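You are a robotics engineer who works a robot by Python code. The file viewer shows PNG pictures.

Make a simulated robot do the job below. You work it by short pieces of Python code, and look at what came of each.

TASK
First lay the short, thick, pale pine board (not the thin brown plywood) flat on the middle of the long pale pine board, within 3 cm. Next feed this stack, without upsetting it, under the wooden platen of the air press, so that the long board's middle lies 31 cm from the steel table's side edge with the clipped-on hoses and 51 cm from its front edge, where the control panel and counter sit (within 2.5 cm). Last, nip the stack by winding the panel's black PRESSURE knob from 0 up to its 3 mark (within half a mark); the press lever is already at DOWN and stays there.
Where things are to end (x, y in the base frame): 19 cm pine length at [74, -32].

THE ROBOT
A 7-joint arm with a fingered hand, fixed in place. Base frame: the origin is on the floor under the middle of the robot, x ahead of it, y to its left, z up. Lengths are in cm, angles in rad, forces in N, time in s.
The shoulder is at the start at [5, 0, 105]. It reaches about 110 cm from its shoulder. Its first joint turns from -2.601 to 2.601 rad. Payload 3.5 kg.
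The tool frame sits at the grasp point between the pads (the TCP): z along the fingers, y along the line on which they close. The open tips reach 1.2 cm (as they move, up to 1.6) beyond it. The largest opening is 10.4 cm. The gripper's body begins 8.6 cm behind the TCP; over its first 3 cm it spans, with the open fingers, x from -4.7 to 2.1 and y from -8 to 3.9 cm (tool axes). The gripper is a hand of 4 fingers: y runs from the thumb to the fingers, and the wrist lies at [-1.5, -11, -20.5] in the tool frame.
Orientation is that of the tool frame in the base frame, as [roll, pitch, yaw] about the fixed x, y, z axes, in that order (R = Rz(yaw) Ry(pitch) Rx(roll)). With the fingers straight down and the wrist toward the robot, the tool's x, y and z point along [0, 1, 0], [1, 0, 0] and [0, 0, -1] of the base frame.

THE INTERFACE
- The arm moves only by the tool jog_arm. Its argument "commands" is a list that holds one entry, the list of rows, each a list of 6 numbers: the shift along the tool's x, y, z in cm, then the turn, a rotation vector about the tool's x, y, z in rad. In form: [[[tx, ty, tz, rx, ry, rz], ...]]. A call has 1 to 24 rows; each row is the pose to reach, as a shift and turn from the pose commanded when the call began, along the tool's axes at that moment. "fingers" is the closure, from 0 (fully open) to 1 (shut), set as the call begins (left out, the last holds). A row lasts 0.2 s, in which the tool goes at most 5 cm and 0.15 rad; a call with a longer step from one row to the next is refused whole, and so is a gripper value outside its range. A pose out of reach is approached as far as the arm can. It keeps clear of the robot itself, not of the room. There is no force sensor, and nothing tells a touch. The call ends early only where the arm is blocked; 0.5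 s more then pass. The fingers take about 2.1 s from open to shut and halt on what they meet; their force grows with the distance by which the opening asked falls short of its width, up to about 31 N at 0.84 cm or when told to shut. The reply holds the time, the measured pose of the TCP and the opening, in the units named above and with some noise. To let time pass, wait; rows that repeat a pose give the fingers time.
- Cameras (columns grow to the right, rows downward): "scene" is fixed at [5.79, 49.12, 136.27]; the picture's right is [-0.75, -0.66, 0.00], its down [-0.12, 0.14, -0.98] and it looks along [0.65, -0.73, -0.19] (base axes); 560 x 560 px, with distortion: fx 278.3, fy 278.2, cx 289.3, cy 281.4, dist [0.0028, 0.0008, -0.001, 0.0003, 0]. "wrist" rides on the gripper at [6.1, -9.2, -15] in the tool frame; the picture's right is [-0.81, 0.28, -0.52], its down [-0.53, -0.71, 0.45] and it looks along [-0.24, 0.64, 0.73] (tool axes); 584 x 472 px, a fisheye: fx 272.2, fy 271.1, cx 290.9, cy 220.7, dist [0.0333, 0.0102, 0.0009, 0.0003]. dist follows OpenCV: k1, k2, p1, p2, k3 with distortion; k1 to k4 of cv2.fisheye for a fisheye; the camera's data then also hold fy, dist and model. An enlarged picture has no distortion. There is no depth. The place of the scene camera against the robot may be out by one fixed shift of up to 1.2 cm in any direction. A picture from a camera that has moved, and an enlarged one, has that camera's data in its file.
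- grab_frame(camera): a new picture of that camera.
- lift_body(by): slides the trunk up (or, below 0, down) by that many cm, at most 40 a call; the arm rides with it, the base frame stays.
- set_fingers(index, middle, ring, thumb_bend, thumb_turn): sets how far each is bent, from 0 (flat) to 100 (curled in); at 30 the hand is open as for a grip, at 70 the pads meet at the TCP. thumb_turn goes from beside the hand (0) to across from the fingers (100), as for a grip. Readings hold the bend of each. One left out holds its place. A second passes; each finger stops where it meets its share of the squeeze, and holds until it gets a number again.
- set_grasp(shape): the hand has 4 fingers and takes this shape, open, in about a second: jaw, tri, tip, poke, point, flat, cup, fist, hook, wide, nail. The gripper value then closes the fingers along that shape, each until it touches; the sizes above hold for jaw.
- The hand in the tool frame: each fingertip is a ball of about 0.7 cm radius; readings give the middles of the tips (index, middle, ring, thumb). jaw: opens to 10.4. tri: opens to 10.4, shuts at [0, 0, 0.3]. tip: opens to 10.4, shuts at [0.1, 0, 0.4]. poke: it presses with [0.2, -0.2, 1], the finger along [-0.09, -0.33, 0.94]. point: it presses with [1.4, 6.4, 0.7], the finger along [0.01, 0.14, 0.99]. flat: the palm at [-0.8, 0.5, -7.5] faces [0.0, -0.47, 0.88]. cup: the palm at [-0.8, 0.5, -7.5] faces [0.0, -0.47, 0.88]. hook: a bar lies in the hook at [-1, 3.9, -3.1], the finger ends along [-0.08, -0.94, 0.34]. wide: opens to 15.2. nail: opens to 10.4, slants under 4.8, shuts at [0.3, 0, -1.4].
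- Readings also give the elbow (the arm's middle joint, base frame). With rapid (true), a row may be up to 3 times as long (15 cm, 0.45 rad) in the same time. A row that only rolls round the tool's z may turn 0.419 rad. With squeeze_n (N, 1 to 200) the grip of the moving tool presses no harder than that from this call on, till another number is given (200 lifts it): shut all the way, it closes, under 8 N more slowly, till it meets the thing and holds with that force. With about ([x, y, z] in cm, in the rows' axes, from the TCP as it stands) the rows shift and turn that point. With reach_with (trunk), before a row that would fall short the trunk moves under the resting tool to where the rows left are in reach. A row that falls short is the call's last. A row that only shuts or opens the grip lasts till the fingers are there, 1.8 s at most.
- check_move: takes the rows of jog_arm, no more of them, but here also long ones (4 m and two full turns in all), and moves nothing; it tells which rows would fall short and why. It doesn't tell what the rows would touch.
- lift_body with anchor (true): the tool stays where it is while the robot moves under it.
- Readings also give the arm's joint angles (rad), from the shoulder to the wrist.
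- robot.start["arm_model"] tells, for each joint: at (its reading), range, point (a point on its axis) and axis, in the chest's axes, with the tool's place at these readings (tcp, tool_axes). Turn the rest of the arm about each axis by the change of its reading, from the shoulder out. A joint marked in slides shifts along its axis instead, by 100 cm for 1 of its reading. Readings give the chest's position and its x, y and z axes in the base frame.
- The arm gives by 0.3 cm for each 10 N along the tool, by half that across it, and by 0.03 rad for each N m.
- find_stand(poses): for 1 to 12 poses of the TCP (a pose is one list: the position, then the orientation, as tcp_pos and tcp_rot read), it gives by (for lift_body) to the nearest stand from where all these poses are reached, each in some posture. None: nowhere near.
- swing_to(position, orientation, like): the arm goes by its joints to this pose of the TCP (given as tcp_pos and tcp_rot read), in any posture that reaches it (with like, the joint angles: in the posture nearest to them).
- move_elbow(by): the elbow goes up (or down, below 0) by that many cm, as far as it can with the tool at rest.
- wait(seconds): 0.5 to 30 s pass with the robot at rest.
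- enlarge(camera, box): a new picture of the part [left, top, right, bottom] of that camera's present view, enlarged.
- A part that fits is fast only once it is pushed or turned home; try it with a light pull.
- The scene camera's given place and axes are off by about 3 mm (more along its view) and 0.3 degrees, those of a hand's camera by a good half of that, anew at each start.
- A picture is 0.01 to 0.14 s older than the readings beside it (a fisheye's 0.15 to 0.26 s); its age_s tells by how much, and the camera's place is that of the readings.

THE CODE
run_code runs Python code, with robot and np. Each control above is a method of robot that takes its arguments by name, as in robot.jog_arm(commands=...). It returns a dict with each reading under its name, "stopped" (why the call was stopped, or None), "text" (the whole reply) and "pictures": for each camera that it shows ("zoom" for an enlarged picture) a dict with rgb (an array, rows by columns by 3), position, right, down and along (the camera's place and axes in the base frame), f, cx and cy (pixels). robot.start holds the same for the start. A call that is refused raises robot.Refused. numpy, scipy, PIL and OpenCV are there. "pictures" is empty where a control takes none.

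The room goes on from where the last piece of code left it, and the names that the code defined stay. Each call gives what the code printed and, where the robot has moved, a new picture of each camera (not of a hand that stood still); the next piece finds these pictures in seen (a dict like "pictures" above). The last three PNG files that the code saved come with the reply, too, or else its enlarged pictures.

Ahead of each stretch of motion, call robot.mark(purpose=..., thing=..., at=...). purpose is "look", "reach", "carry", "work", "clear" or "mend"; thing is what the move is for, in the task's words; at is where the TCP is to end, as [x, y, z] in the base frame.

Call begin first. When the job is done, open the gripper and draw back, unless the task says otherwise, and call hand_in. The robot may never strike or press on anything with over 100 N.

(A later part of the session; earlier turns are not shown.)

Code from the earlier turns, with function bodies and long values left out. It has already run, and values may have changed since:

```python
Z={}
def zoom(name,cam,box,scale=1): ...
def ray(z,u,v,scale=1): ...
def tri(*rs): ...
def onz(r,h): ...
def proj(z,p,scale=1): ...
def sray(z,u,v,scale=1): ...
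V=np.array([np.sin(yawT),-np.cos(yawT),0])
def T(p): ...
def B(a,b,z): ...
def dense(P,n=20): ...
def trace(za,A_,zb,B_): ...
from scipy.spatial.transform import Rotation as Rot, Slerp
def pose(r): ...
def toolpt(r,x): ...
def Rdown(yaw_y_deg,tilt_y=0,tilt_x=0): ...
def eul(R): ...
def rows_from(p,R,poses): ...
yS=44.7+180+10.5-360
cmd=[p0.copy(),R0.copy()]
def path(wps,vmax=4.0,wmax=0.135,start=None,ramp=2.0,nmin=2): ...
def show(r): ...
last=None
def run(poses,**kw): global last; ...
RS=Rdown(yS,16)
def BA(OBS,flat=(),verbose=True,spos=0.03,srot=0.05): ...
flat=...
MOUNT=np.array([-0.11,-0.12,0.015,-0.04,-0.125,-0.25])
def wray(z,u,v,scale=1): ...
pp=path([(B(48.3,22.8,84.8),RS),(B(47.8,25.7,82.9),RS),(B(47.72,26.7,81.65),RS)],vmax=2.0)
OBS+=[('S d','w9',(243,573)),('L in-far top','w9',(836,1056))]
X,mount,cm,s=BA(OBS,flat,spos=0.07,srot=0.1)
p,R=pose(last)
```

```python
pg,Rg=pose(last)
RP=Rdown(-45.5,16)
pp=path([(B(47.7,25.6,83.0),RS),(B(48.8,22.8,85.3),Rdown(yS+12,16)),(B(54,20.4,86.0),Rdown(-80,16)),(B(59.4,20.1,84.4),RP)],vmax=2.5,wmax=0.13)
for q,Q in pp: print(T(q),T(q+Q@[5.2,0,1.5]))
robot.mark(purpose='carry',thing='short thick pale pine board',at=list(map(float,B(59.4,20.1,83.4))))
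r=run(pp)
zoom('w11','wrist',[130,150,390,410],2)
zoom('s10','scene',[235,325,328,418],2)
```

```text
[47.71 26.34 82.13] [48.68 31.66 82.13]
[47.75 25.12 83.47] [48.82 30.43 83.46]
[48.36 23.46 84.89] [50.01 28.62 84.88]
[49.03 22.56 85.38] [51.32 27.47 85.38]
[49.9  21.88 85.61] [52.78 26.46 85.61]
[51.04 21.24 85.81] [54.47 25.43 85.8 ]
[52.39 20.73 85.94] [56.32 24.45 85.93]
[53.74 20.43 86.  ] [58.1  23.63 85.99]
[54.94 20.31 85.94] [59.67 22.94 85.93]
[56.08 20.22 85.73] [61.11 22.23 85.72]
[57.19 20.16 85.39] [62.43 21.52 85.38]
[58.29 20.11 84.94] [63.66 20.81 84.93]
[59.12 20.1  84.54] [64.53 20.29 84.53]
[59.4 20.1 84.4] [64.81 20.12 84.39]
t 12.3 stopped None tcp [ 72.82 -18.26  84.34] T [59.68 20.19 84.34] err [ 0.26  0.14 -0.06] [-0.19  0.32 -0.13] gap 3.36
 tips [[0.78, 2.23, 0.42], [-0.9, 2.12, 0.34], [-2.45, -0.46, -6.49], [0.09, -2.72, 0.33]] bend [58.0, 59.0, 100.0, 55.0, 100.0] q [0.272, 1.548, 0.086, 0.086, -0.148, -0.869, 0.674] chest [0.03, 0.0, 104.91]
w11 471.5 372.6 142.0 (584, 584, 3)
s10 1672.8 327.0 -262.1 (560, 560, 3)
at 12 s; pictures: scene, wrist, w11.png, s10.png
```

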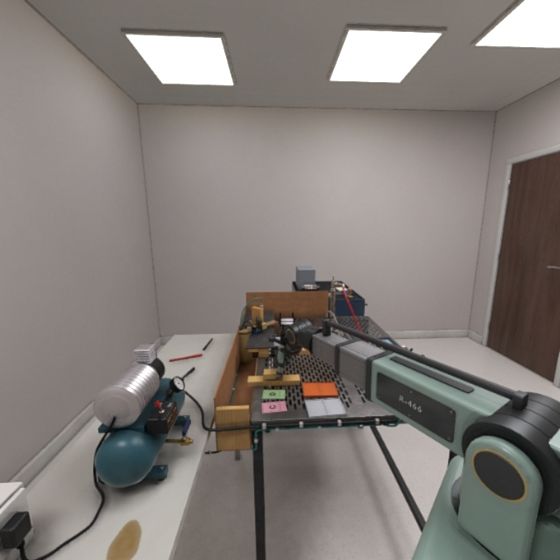

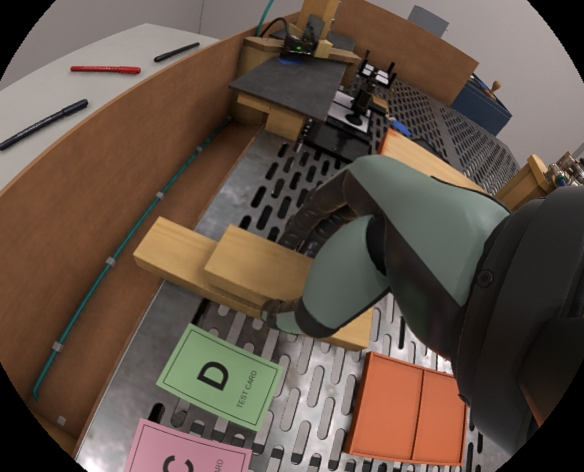

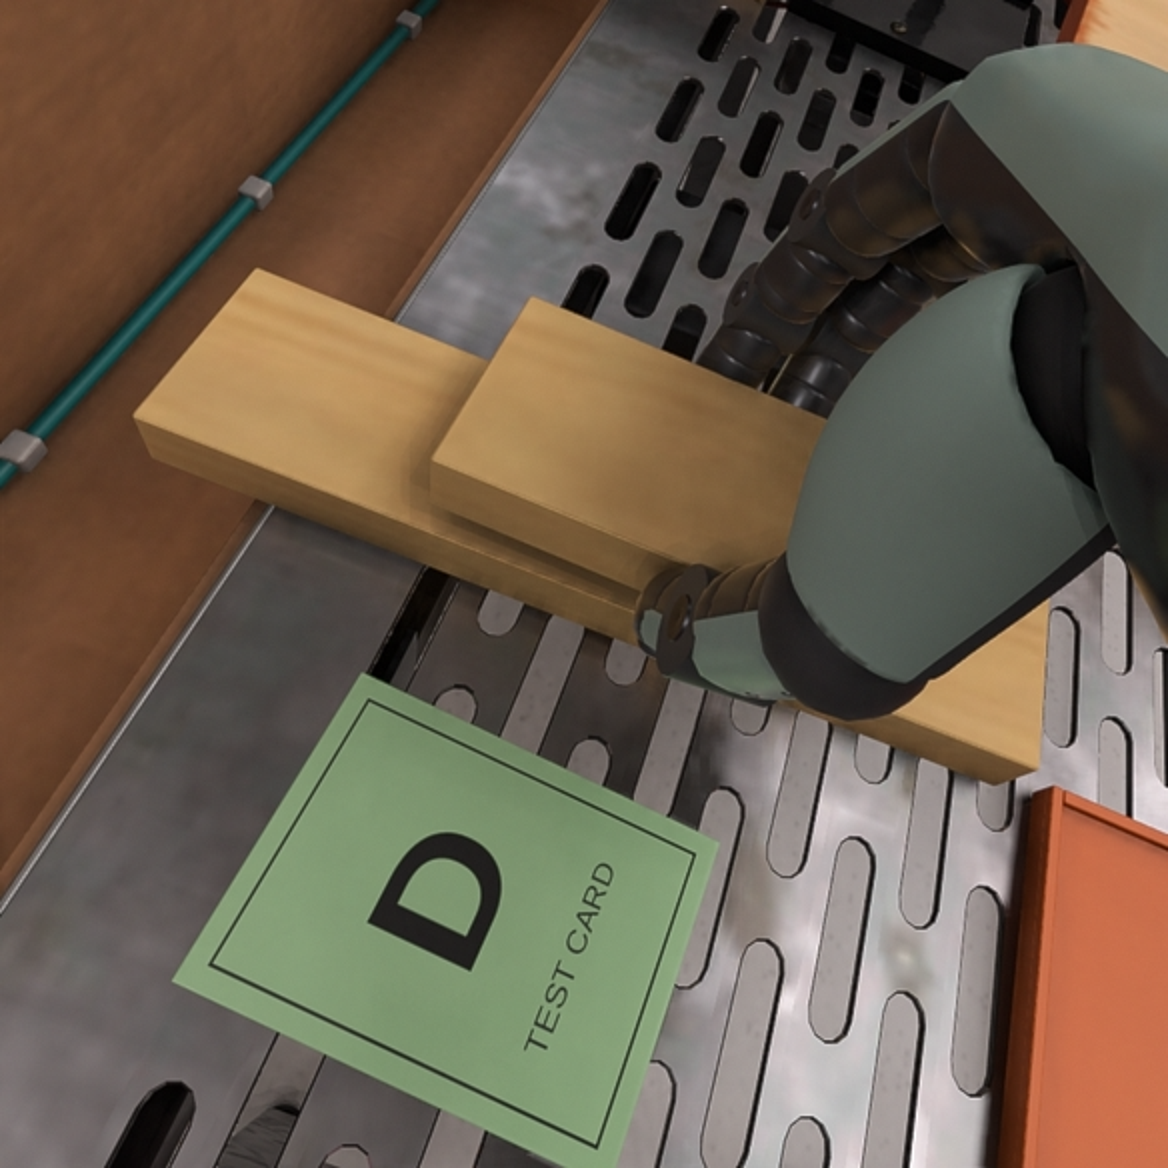

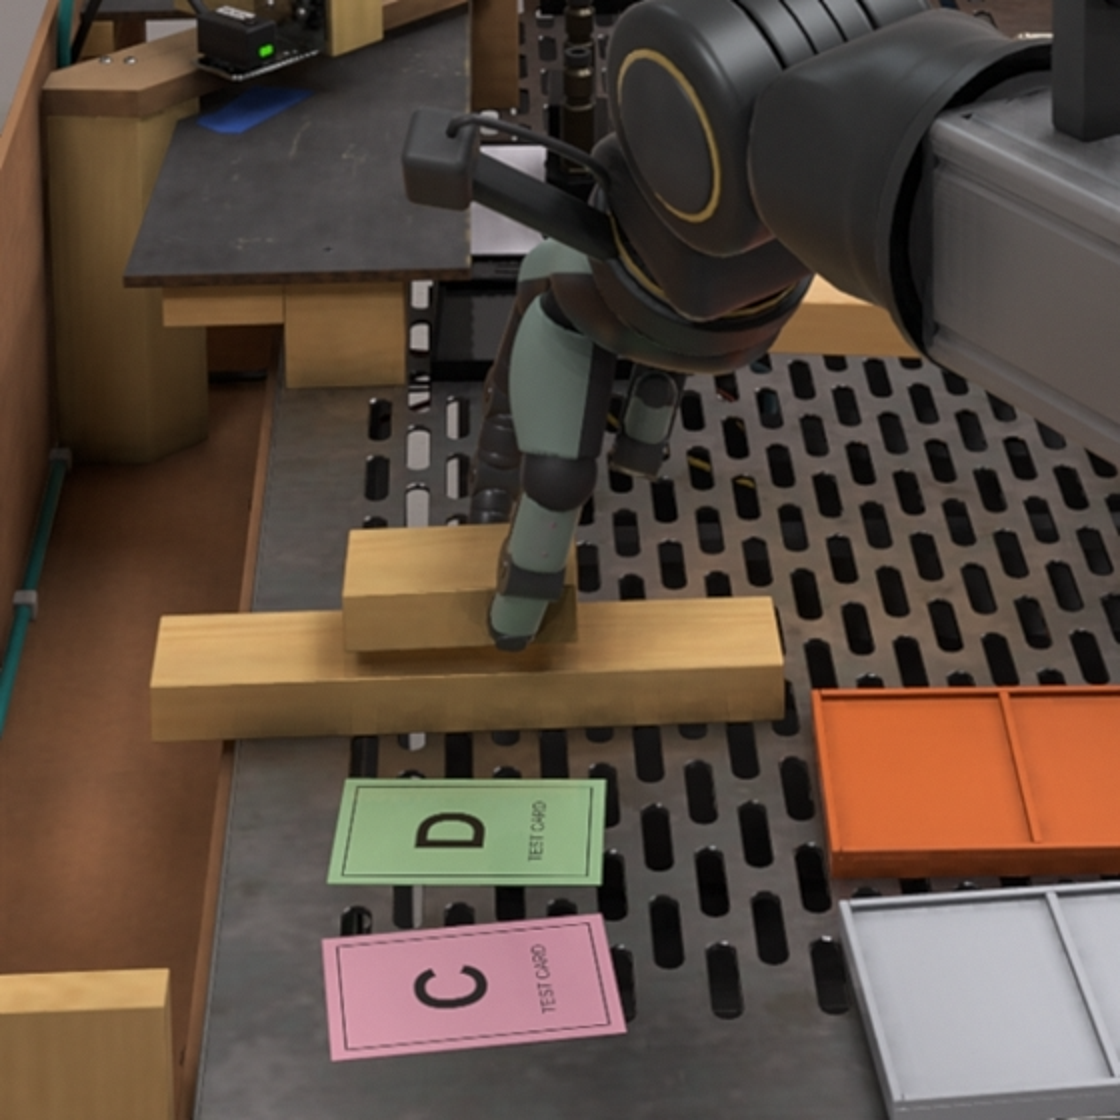

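```python
OBS+=[('L far-near top','w11',(134,416)),('L far-far top','w11',(257,268)),('L in-near top','w11',(1039,767)),('L in-near bot','w11',(995,784)),('L far-near bot','w11',(152,458)),('D','w11',(718,845)),('D2','w11',(362,673)),('orange','w11',(1052,787)),
('H near','w11',(431,459)),('H near','s10',(343,594)),('H far','w11',(532,296)),('H far','s10',(350,530)),('H near bot','w11',(433,505)),('H near bot','s10',(345,651))]
X,mount,cm,s=BA(OBS,flat,spos=0.07,srot=0.1)
for k in ['D','L far-near top','L far-far top','L in-near top','L in-far top','L in-near bot','H near','H far','H near bot','plat near top','plat near bot','plat far top','knob ptr in']: print('  ',k,T(X[k]))
def sray(z,u,v,scale=1):
    o,d=ray(z,u,v,scale); return o+cm['s'][0],cm['s'][1]@d
def onb(r,bb):
    o,d=r; return T(o+d*(bb-T(o)[1])/(d@V))
bb=T(X['H near'])[1]
print(onb(sray(Z['s10'],577,586,2),bb),onb(sray(Z['s10'],577,641,2),bb))
```

```text
cost 28.030456373259383 n 376 mount [-0.06 -0.23  0.03 -0.02 -0.13 -0.35]
s3 [ 1.19  0.04 -0.08  0.07 -0.06  0.13]
w2 [-0.01  0.02  0.01 -0.    0.03  0.01]
w6 [-0.08  0.02 -0.01  0.03  0.02  0.25]
w9 [ 0.06 -0.03 -0.03 -0.01 -0.03  0.02]
w11 [ 0.02 -0.01  0.03 -0.02 -0.01 -0.08]
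   D [57.2  15.06 80.2 ]
   L far-near top [70.64 17.82 81.99]
   L far-far top [70.71 21.79 81.98]
   L in-near top [51.69 18.1  81.98]
   L in-far top [51.77 21.95 81.99]
   L in-near bot [51.71 18.07 80.2 ]
   H near [64.82 18.13 84.62]
   H far [64.75 22.16 84.51]
   H near bot [64.73 18.1  82.76]
   plat near top [55.69 30.76 88.11]
   plat near bot [55.71 30.79 86.33]
   plat far top [54.38 39.39 88.21]
   knob ptr in [ 5.99 12.29 87.72]
[57.88 18.13 84.68] [57.89 18.13 82.88]
at 12 s; pictures: none, as the robot has not moved
```

```python
def cray(n,uv,scale=2):
    z=Z[n];key='s' if n[0]=='s' else tuple(np.round(z['position'],0))
    o,d=ray(z,*uv,scale)
    if key in cm: return o+cm[key][0],cm[key][1]@d
    C=np.c_[z['right'],z['down'],z['along']]
    return o+C@mount[:3],Rot.from_rotvec(np.radians(C@mount[3:])).apply(d)
ZT=80.2
for n,uv,sc in [('w3',(329,917),2),('w3',(194,0),2),('w3',(1168,415),2),('s6',(133,793),2),('s5',(0,975),2),('s5',(915,932),2),('w1',(88,192),1),('w11',(272,508),2),('s7',(625,407),2)]:
    print(n,T(onz(cray(n,uv,sc),ZT)))
p,e=tri(cray('s1',(9,321),1),cray('w1',(67,53),1));print('wall near top',T(p),e)
p,e=tri(cray('s8',(255,150)),cray('w4',(882,580)));print('wall far top',T(p),e)
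p,R=pose(last)
for uv in [(668,450),(660,474),(612,465),(683,380)]:
    for bb in (20,22,24):
        o,d=cray('s10',uv);q=o+d*(bb-T(o)[1])/(d@V);print(uv,bb,R.T@(q-p))
for uv in [(403,195),(470,208),(415,110),(478,115)]:
    o,d=cray('s10',uv);q=o+d*(10.5-T(o)[1])/(d@V);print('cam',uv,R.T@(q-p))
```

```text
w3 [ 0.   -0.02 80.2 ]
w3 [25.21 -0.11 80.2 ]
w3 [ 0.1  29.79 80.2 ]
s6 [67.9  -0.52 80.2 ]
s5 [30.61 -0.35 80.2 ]
s5 [ 6.6   0.01 80.2 ]
w1 [67.34 -0.33 80.2 ]
w11 [68.02 17.77 80.2 ]
s7 [ 0.41 96.01 80.2 ]
wall near top [78.37 -0.32 87.77] [0.15988097741235274, 0.1598809774123583]
wall far top [78.67 95.96 87.61] [0.42075011113693933, 0.420750111136913]
(668, 450) 20 [-3.47 -0.17 -4.81]
(668, 450) 22 [-3.84  1.84 -3.85]
(668, 450) 24 [-4.22  3.84 -2.89]
(660, 474) 20 [-3.45 -0.17 -3.99]
(660, 474) 22 [-3.82  1.84 -3.01]
(660, 474) 24 [-4.19  3.84 -2.04]
(612, 465) 20 [-1.95 -0.17 -3.92]
(612, 465) 22 [-2.29  1.83 -2.94]
(612, 465) 24 [-2.63  3.83 -1.97]
(683, 380) 20 [-3.3  -0.17 -7.11]
(683, 380) 22 [-3.67  1.84 -6.21]
(683, 380) 24 [-4.04  3.84 -5.3 ]
cam (403, 195) [  7.17  -9.73 -14.71]
cam (470, 208) [  5.34  -9.72 -14.8 ]
cam (415, 110) [  7.47  -9.73 -17.12]
cam (478, 115) [  5.81  -9.72 -17.4 ]
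at 12 s; pictures: none, as the robot has not moved
```

```python
pp=path([(B(59.28,19.94,83.52),Rdown(-45.7,16))],vmax=0.5,ramp=1.5)
robot.mark(purpose='carry',thing='short thick pale pine board',at=list(map(float,pp[-1][0])))
r=run(pp)
robot.mark(purpose='clear',thing='short thick pale pine board',at=list(map(float,pp[-1][0])))
r=run([(cmd[0].copy(),cmd[1].copy())],fingers=0.38)
zoom('s11','scene',[235,325,328,418],2)
RL=Rdown(-45.9,-15)
pp=path([(B(61.5,19.9,85.0),Rdown(-45.8,11)),(B(66.5,19.85,84.6),Rdown(-45.9,-5)),(B(69.05,19.8,81.85),RL)],vmax=2.2,wmax=0.11)
for q,Q in pp: print(T(q),T(q+Q@[-3.8,2,-3]))
robot.mark(purpose='reach',thing='long pale pine board',at=list(map(float,pp[-1][0])))
r=run(pp)
zoom('w12','wrist',[170,150,430,410],2)
zoom('s12','scene',[225,325,318,418],2)
```

```text
t 13.2 stopped None tcp [ 72.49 -18.34  83.46] T [59.39 20.01 83.46] err [ 0.13  0.03 -0.06] [ 0.05  0.31 -0.05] gap 3.36
 tips [[0.78, 2.23, 0.42], [-0.95, 2.2, 0.48], [-2.45, -0.46, -6.49], [0.09, -2.72, 0.33]] bend [58.0, 58.0, 100.0, 55.0, 100.0] q [0.274, 1.534, 0.086, 0.086, -0.148, -0.855, 0.675] chest [0.03, 0.0, 104.91]
t 14.8 stopped None tcp [ 72.46 -18.31  83.41] T [59.39 19.97 83.41] err [ 0.1   0.06 -0.11] [ 0.05  0.31 -0.05] gap 6.42
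 tips [[0.92, 3.9, 0.41], [-0.79, 3.88, 0.39], [-2.5, -0.72, -5.69], [-0.02, -4.11, 0.32]] bend [45.0, 45.0, 95.0, 46.0, 99.0] q [0.274, 1.532, 0.086, 0.086, -0.148, -0.855, 0.675] chest [0.03, 0.0, 104.91]
s11 1672.8 327.0 -262.1 (560, 560, 3)
[59.65 19.93 83.87] [55.19 21.9  85.78]
[60.86 19.91 84.83] [56.48 21.87 86.93]
[62.88 19.88 84.97] [58.72 21.85 87.47]
[64.73 19.87 84.84] [60.85 21.83 87.75]
[66.4  19.85 84.62] [62.83 21.81 87.91]
[67.91 19.83 83.56] [64.69 21.79 87.19]
[68.78 19.81 82.29] [65.79 21.78 86.11]
[69.05 19.8  81.85] [66.14 21.77 85.73]
t 16.9 stopped None tcp [ 79.32 -11.41  81.83] T [69.12 19.89 81.83] err [ 0.11 -0.02 -0.02] [-0.07 -0.05 -0.07] gap 6.45
 tips [[0.92, 3.9, 0.41], [-0.93, 3.93, 0.39], [-2.5, -0.72, -5.69], [-0.02, -4.11, 0.32]] bend [45.0, 45.0, 95.0, 45.0, 99.0] q [0.012, 1.527, 0.148, 0.148, -0.649, -1.257, 0.824] chest [0.04, 0.02, 104.91]
w12 478.7 267.8 145.2 (584, 584, 3)
s12 1672.8 387.0 -262.1 (560, 560, 3)
at 17 s; pictures: scene, wrist, s11.png, w12.png, s12.png
```

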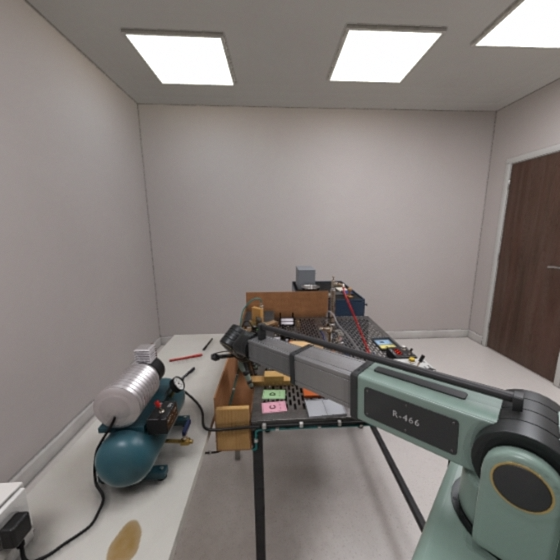

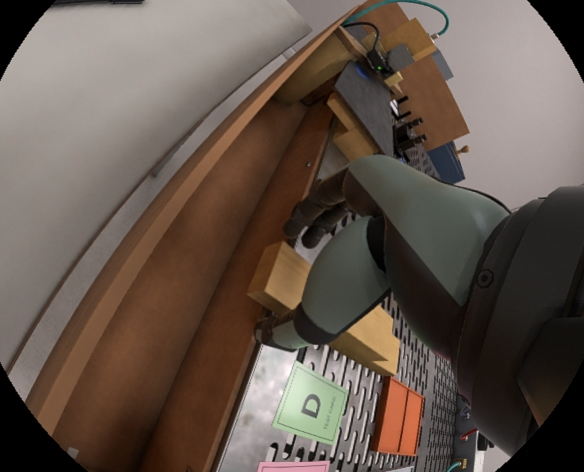

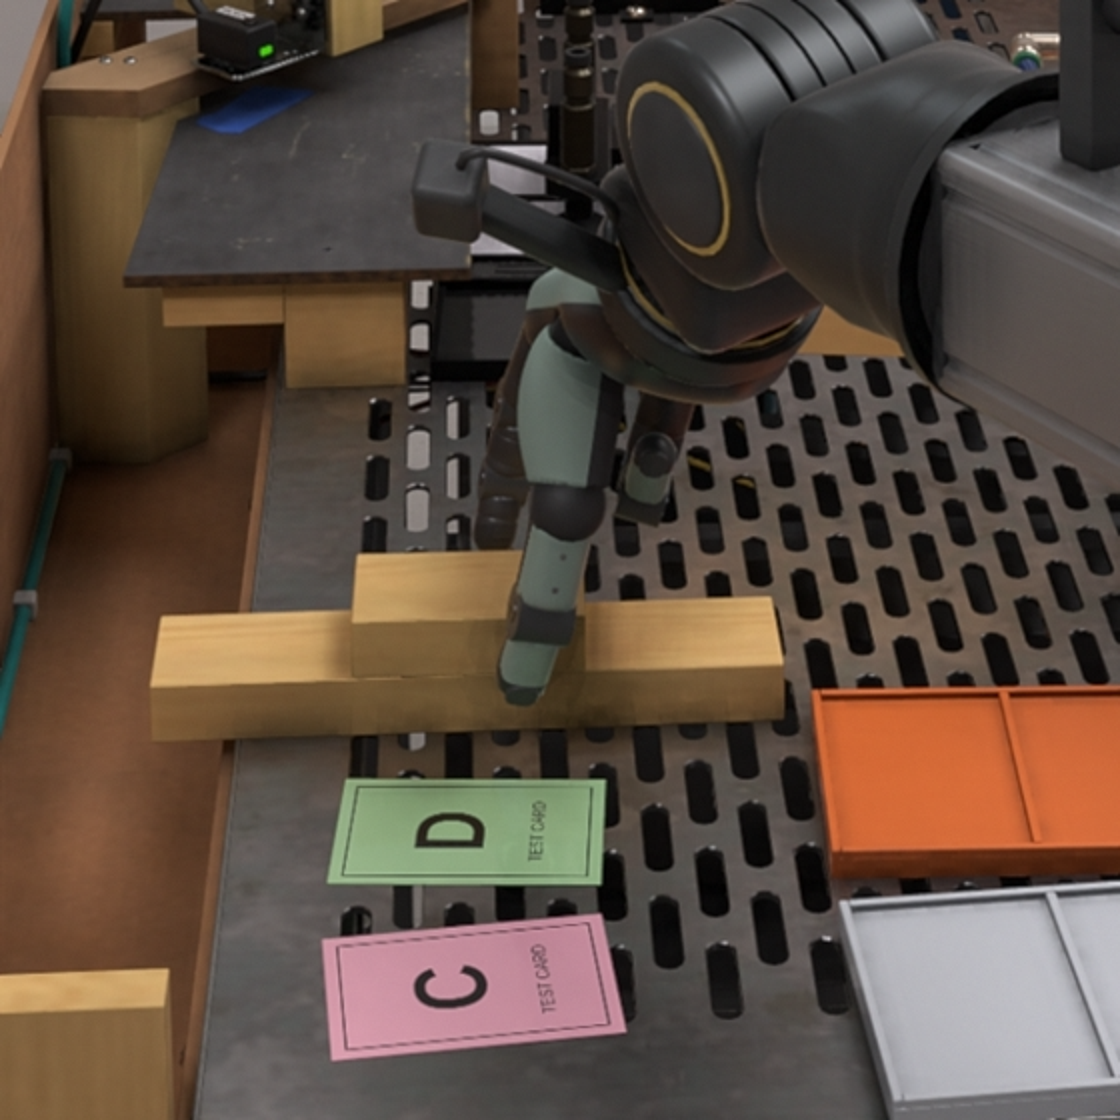

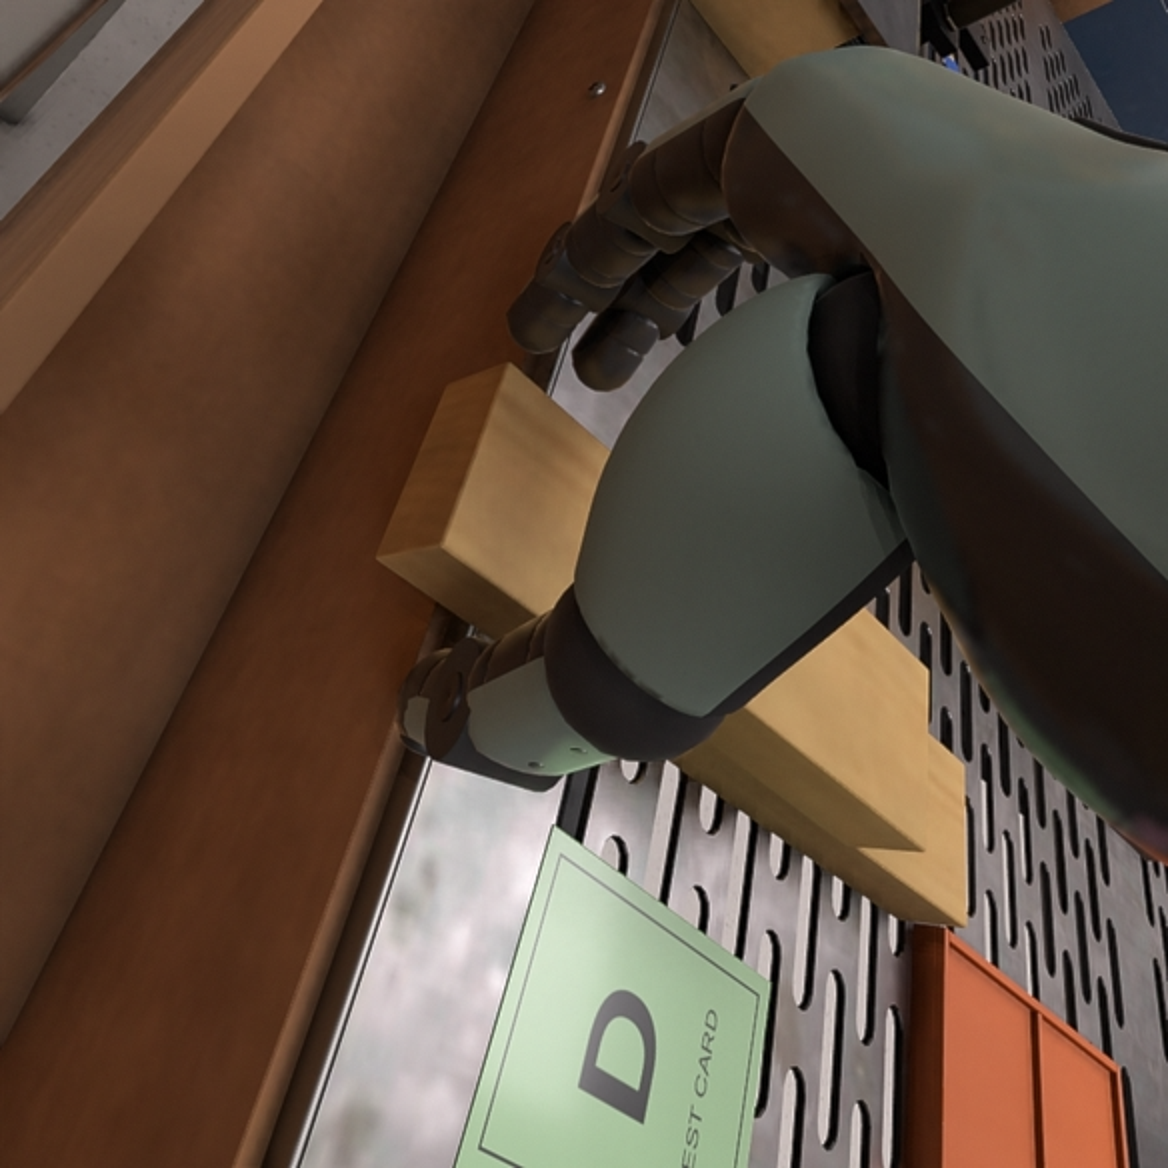

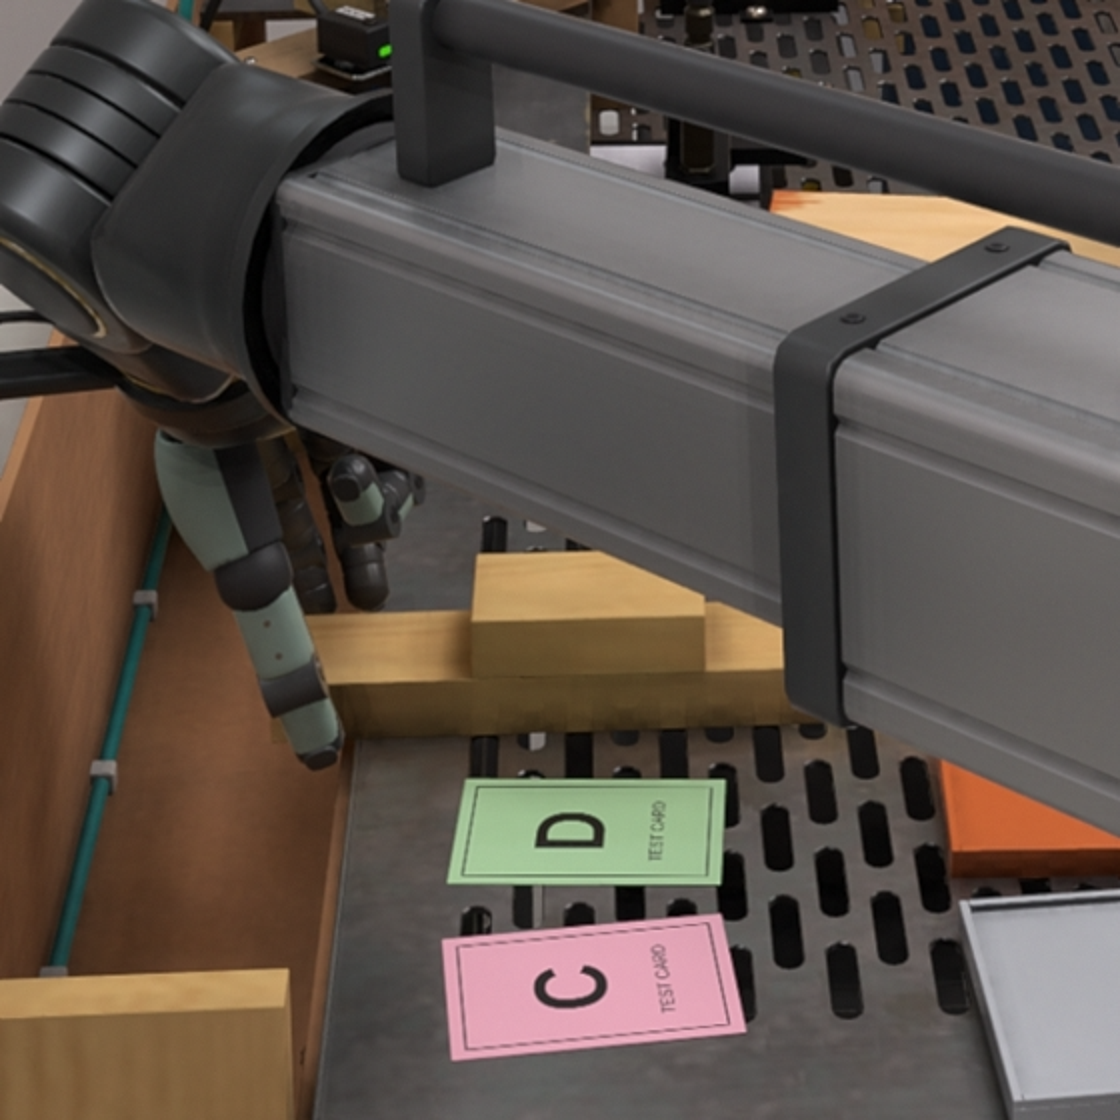

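```python
OBS+=[('L far-near top','w12',(441,544)),('L far-far top','w12',(507,363)),('L far-near bot','w12',(377,559)),('D','w12',(770,981)),('D2','w12',(555,827)),('L in-near top','w12',(966,924))]
X,mount,cm,s=BA(OBS,flat,spos=0.07,srot=0.1)
for k in ['D','L far-near top','L far-far top','L far-near bot','L in-near top','L in-far top','plat near top','plat near bot','plat far top','knob ptr in']: print('  ',k,T(X[k]))
p,R=pose(last)
for t in last['fingertips']: print(T(p+R@t))
print(T(tri(cray('w12',(540,322)),cray('s12',(313,593)))[0]),T(tri(cray('w12',(606,358)),cray('s12',(367,588)))[0]))
```

```text
cost 32.681533325171344 n 400 mount [-0.03 -0.18  0.06  0.04 -0.25 -0.28]
s3 [ 1.12  0.07 -0.08  0.1  -0.09  0.14]
w2 [-0.02  0.02  0.   -0.03  0.04  0.  ]
w6 [-0.09  0.04 -0.01  0.05  0.05  0.24]
w9 [ 0.05 -0.02 -0.02 -0.01 -0.02  0.02]
w11 [-0.    0.02  0.09  0.   -0.   -0.08]
w12 [ 0.03 -0.07 -0.04  0.03 -0.09  0.03]
   D [57.21 15.02 80.19]
   L far-near top [70.7  17.8  81.96]
   L far-far top [70.76 21.75 81.96]
   L far-near bot [70.7  17.77 80.2 ]
   L in-near top [51.7  18.03 81.98]
   L in-far top [51.79 21.93 81.97]
   plat near top [55.7  30.72 88.1 ]
   plat near bot [55.73 30.76 86.32]
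   plat far top [54.4  39.37 88.19]
   knob ptr in [ 5.97 12.29 87.66]
[69.86 23.8  81.2 ]
[68.07 23.81 81.7 ]
[68.19 19.15 87.97]
[69.06 15.78 81.52]
[69.95 23.69 81.55] [68.2  23.95 81.69]
at 17 s; pictures: none, as the robot has not moved
```

```python
q=B(69.02,19.78,81.66)
r=run([(q,RL)]*7,fingers=1.0,squeeze_n=16)
zoom('w13','wrist',[170,150,430,410],2)
zoom('s13','scene',[225,325,318,418],2)
```

```text
t 18.9 stopped None tcp [ 79.41 -11.45  81.45] T [69.15 19.98 81.45] err [ 0.24 -0.05 -0.21] [-0.15  0.03 -0.02] gap 3.4
 tips [[0.88, 2.33, 0.49], [-0.85, 2.3, 0.4], [-2.47, -0.6, -6.06], [0.02, -2.68, 0.33]] bend [58.0, 58.0, 99.0, 55.0, 100.0] q [0.012, 1.524, 0.148, 0.148, -0.649, -1.253, 0.826] chest [0.05, 0.02, 104.91]
w13 478.7 267.8 145.2 (584, 584, 3)
s13 1672.8 387.0 -262.1 (560, 560, 3)
at 19 s; pictures: scene, wrist, w13.png, s13.png
```

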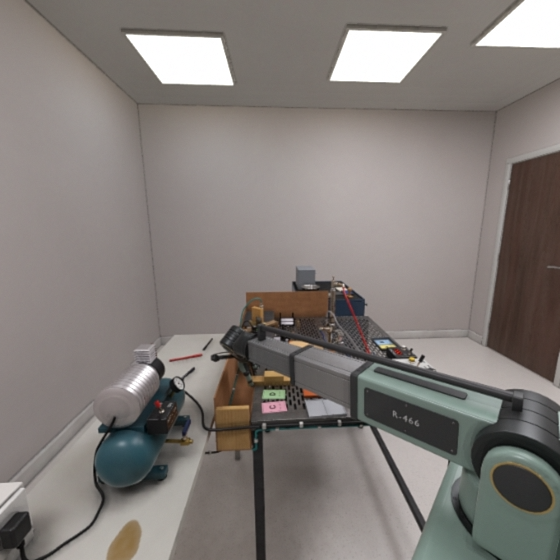

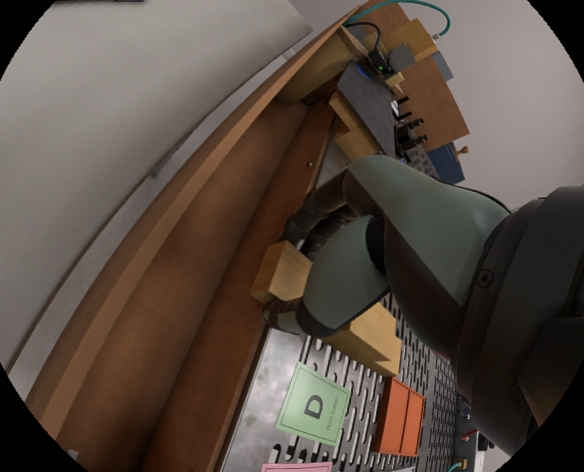

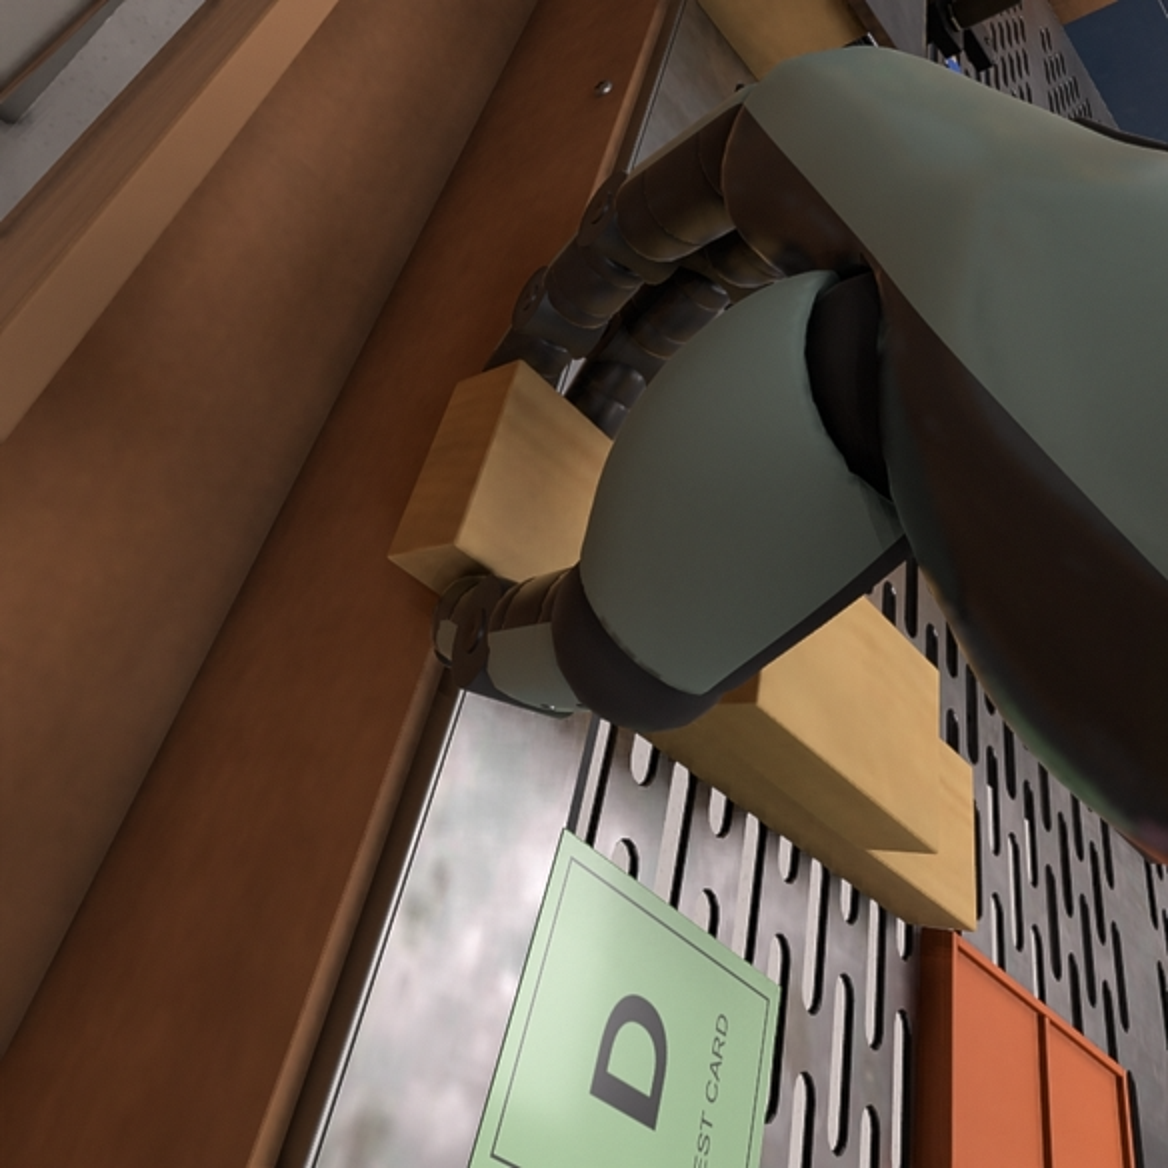

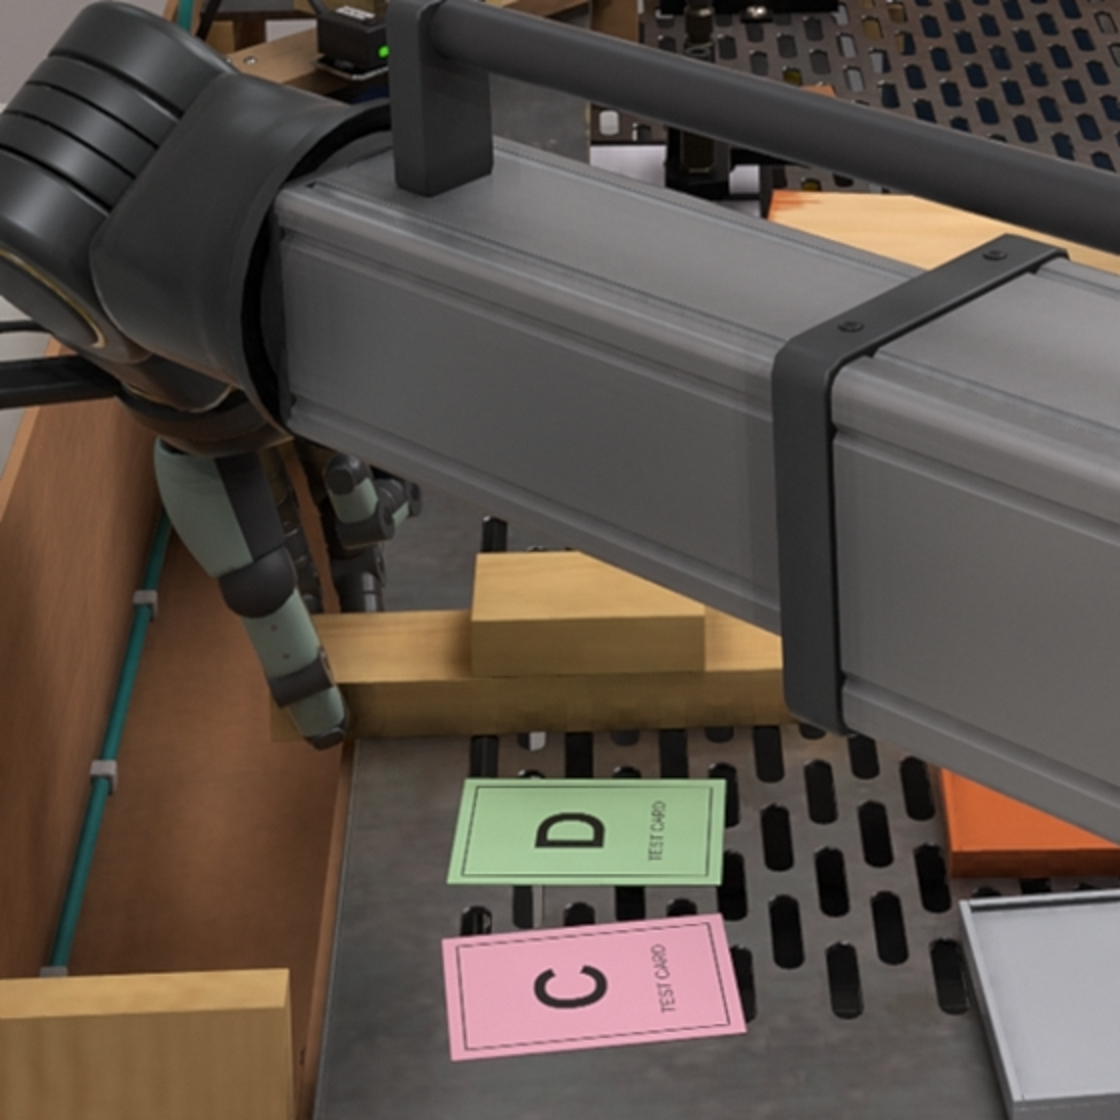

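```python
pp=path([(B(68.95,21.0,82.08),RL),(B(66.6,24.6,82.12),RL),(B(60.6,29.6,82.08),RL),(B(59.25,31.45,81.75),RL)],vmax=1.15,ramp=3)
for q,Q in pp: print(T(q))
robot.mark(purpose='carry',thing='stack of pine boards',at=list(map(float,pp[-1][0])))
r=run(pp)
zoom('w14','wrist',[170,130,450,410],2)
zoom('s14','scene',[240,315,333,408],2)
```

```text
[69.02 19.95 81.73]
[68.99 20.47 81.96]
[68.88 21.39 82.09]
[68.4  22.41 82.11]
[67.73 23.31 82.12]
[66.98 24.16 82.12]
[66.23 25.   82.12]
[65.4  25.77 82.12]
[64.51 26.46 82.12]
[63.6  27.13 82.11]
[62.68 27.79 82.11]
[61.79 28.48 82.1 ]
[60.95 29.23 82.09]
[60.2  30.08 82.04]
[59.66 30.83 81.89]
[59.35 31.29 81.78]
[59.25 31.45 81.75]
t 22.7 stopped None tcp [ 80.4  -26.52  81.47] T [59.26 31.39 81.47] err [-0.04  0.05 -0.28] [-0.19 -0.01 -0.06] gap 3.33
 tips [[0.88, 2.33, 0.49], [-0.85, 2.3, 0.4], [-2.48, -0.39, -6.55], [0.02, -2.68, 0.33]] bend [58.0, 58.0, 100.0, 55.0, 100.0] q [0.222, 1.527, 0.162, 0.162, -0.59, -1.134, 0.639] chest [0.05, -0.01, 104.91]
w14 436.1 243.9 173.3 (584, 584, 3)
s14 1674.3 296.9 -202.5 (560, 560, 3)
at 23 s; pictures: scene, wrist, w14.png, s14.png
```

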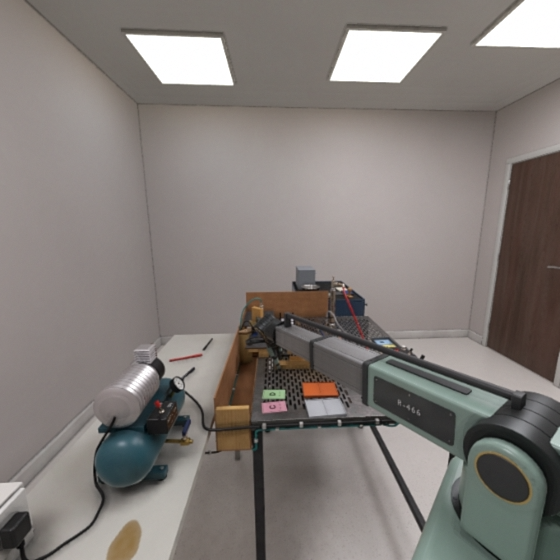

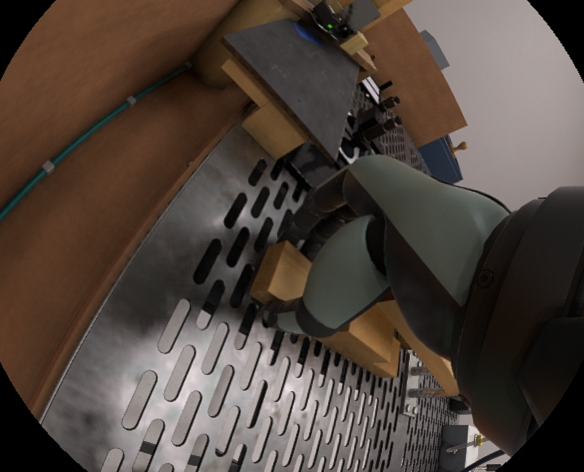

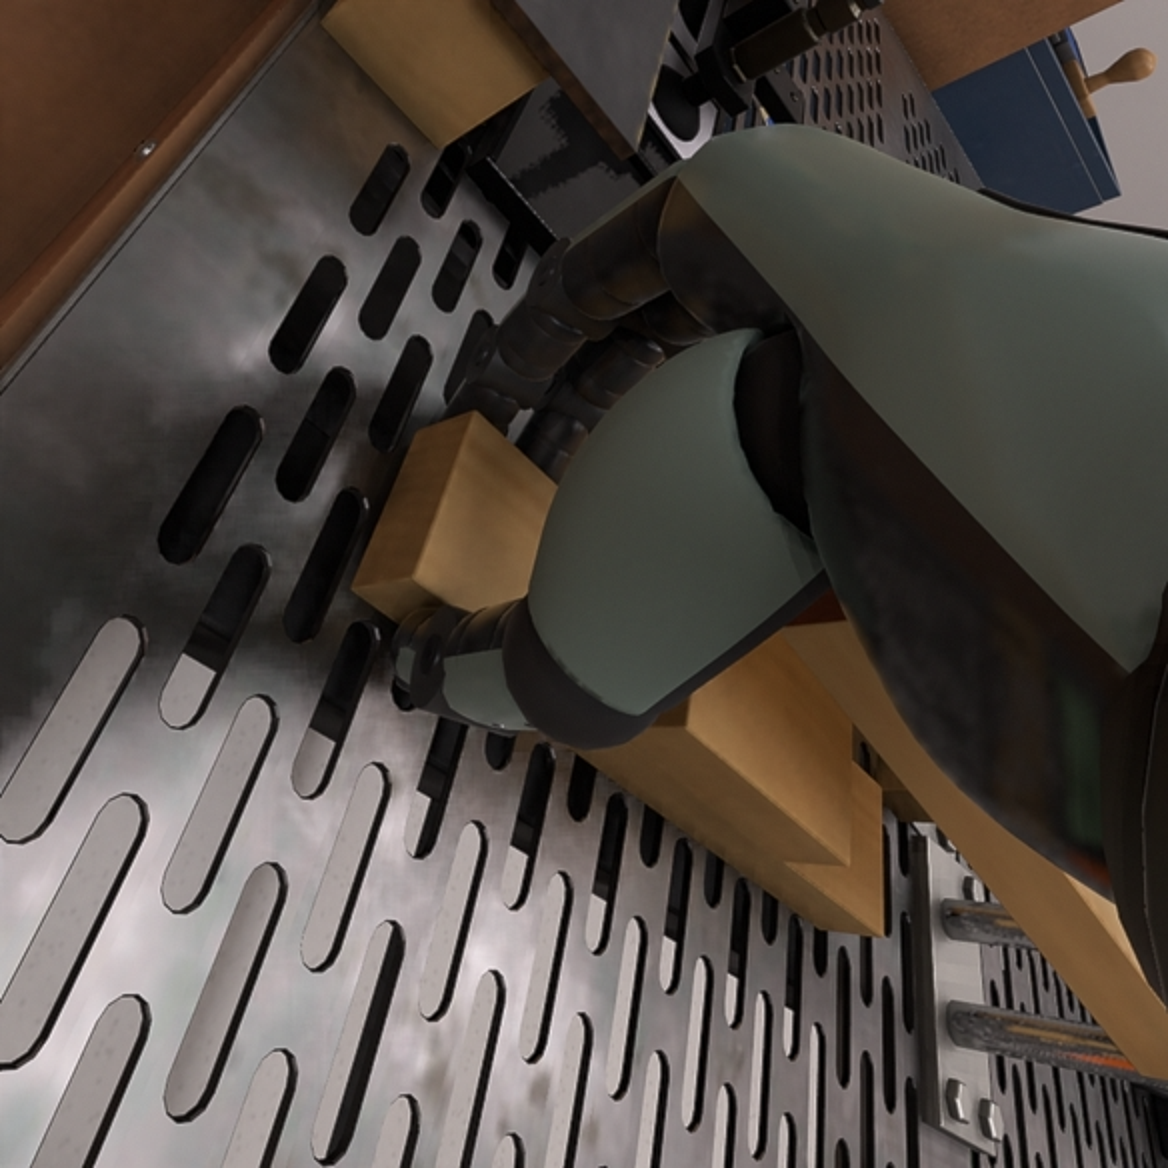

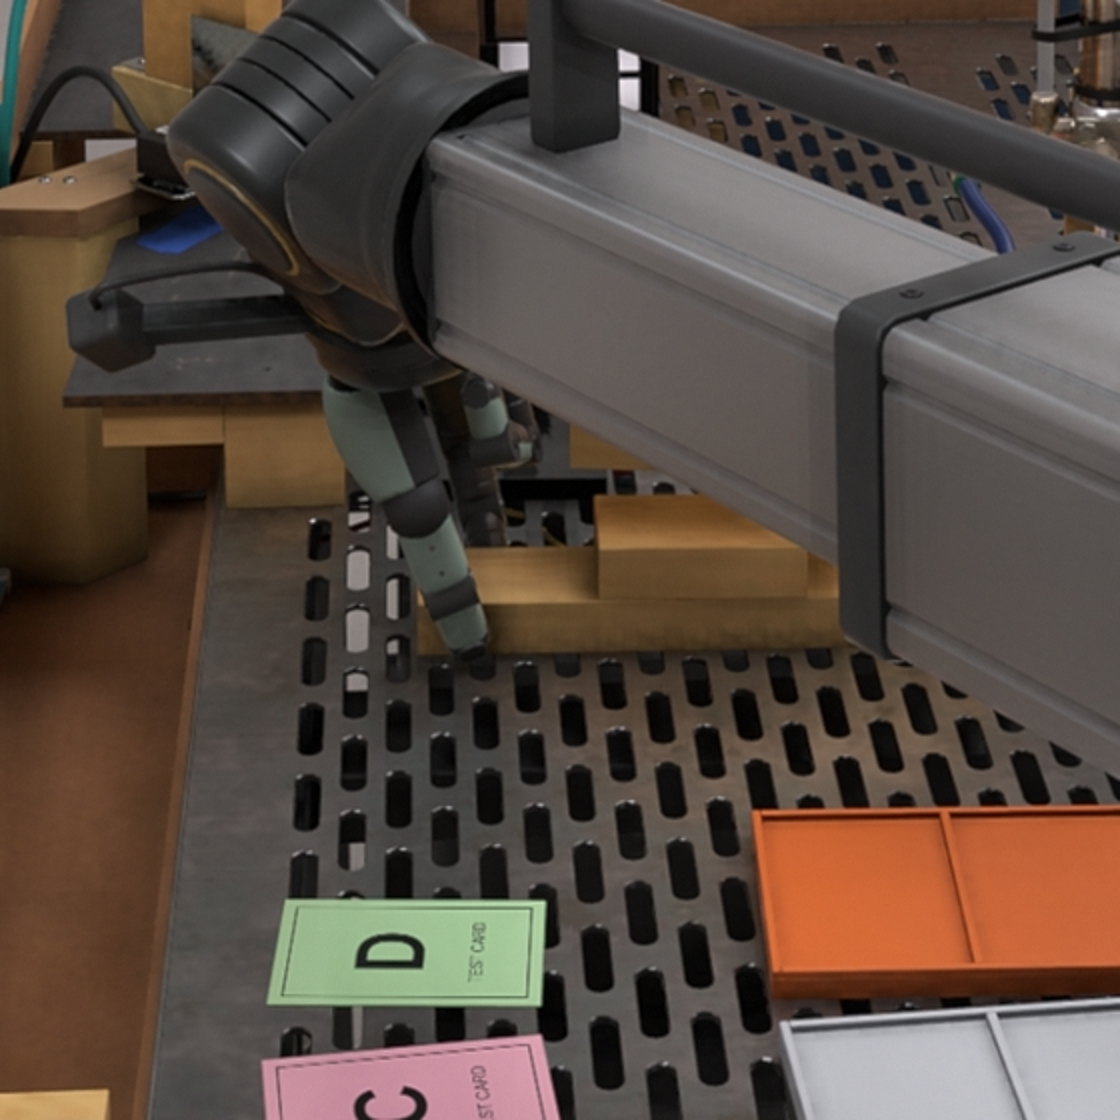

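```python
a1=onz(cray('w14',(414,577)),81.97);a2=onz(cray('w14',(472,411)),81.97);a3=onz(cray('w14',(882,935)),81.97);a4=onz(cray('w14',(882,785)),81.97)
for a in (a1,a2,a3,a4): print(T(a))
c=(a1+a2+a3+a4)/4;print('centre',c,T(c))
print('short',[T(onz(cray('s14',uv),83.75)) for uv in [(598,548),(595,496),(807,548)]],[T(onz(cray('w14',uv),83.75)) for uv in [(685,726),(850,866)]])
for k in ['knob ptr in','knob ptr out','0','1','2','3','gauge','lever top','lever nut','UP']: print(k,T(X[k]))
# knob outline from w5 (top view) and s5, w8 (side views)
zt=X['knob ptr in'][2]
ol=[(700,520),(685,450),(640,400),(570,380),(500,393),(445,440),(412,510),(412,590),(445,660),(500,695),(560,696),(630,663),(680,600)]
Pk=np.array([T(onz(cray('w5',uv),zt-0.55)) for uv in ol])
A_=np.c_[2*Pk[:,:2],np.ones(len(Pk))];sol=np.linalg.lstsq(A_,(Pk[:,:2]**2).sum(1),rcond=None)[0];print('knob centre',sol[:2],'r',np.sqrt(sol[2]+sol[0]**2+sol[1]**2))
M=np.array([T(X[k])[:2] for k in '0123']);A_=np.c_[2*M,np.ones(4)];so=np.linalg.lstsq(A_,(M**2).sum(1),rcond=None)[0];print('marks centre',so[:2],[np.degrees(np.arctan2(*(m-sol[:2])[::-1])) for m in M])
def onv(r,c):
    o,d=r;t=((c-o)[:2]@d[:2])/(d[:2]@d[:2]);return o+t*d
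kc=B(sol[0],sol[1],0)
for uv in [(622,425),(622,445),(743,437),(743,460),(648,490),(705,500)]: print(uv,T(onv(cray('s5',uv),kc)))
print('valve',T(tri(cray('s5',(722,565)),cray('w3',(484,405)))[0]),T(tri(cray('s5',(905,560)),cray('w3',(525,615)))[0]))
```

```text
[60.68 29.52 81.97]
[60.75 33.46 81.97]
[41.79 29.35 81.97]
[41.64 33.38 81.97]
centre [ 74.71 -32.2   81.97] [51.21 31.43 81.97]
short [array([54.84, 29.87, 83.75]), array([54.74, 33.72, 83.75]), array([47.85, 29.47, 83.75])] [array([54.4 , 29.51, 83.75]), array([47.33, 29.33, 83.75])]
knob ptr in [ 5.97 12.29 87.66]
knob ptr out [ 5.25 11.59 87.66]
0 [ 4.62 10.86 84.92]
1 [ 6.25 10.22 84.92]
2 [ 7.94 10.88 84.91]
3 [ 8.62 12.53 84.92]
gauge [12.02 12.53 86.29]
lever top [ 5.97 18.97 89.87]
lever nut [ 8.2  18.65 85.49]
UP [11.55 18.76 84.92]
knob centre [ 6.29 12.57] r 1.6516887046043525
marks centre [ 6.27 12.56] [np.float64(-134.34261942158176), np.float64(-90.84872818360894), np.float64(-45.602071596412884), np.float64(-0.8808814036634484)]
(622, 425) [ 7.6  13.36 87.02]
(622, 445) [ 7.55 13.33 86.4 ]
(743, 437) [ 4.97 11.72 87.45]
(743, 460) [ 4.92 11.69 86.75]
(648, 490) [ 6.88 12.93 85.17]
(705, 500) [ 5.63 12.15 85.26]
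valve [ 9.82  4.46 87.89] [ 4.95  4.38 87.94]
at 23 s; pictures: none, as the robot has not moved
```

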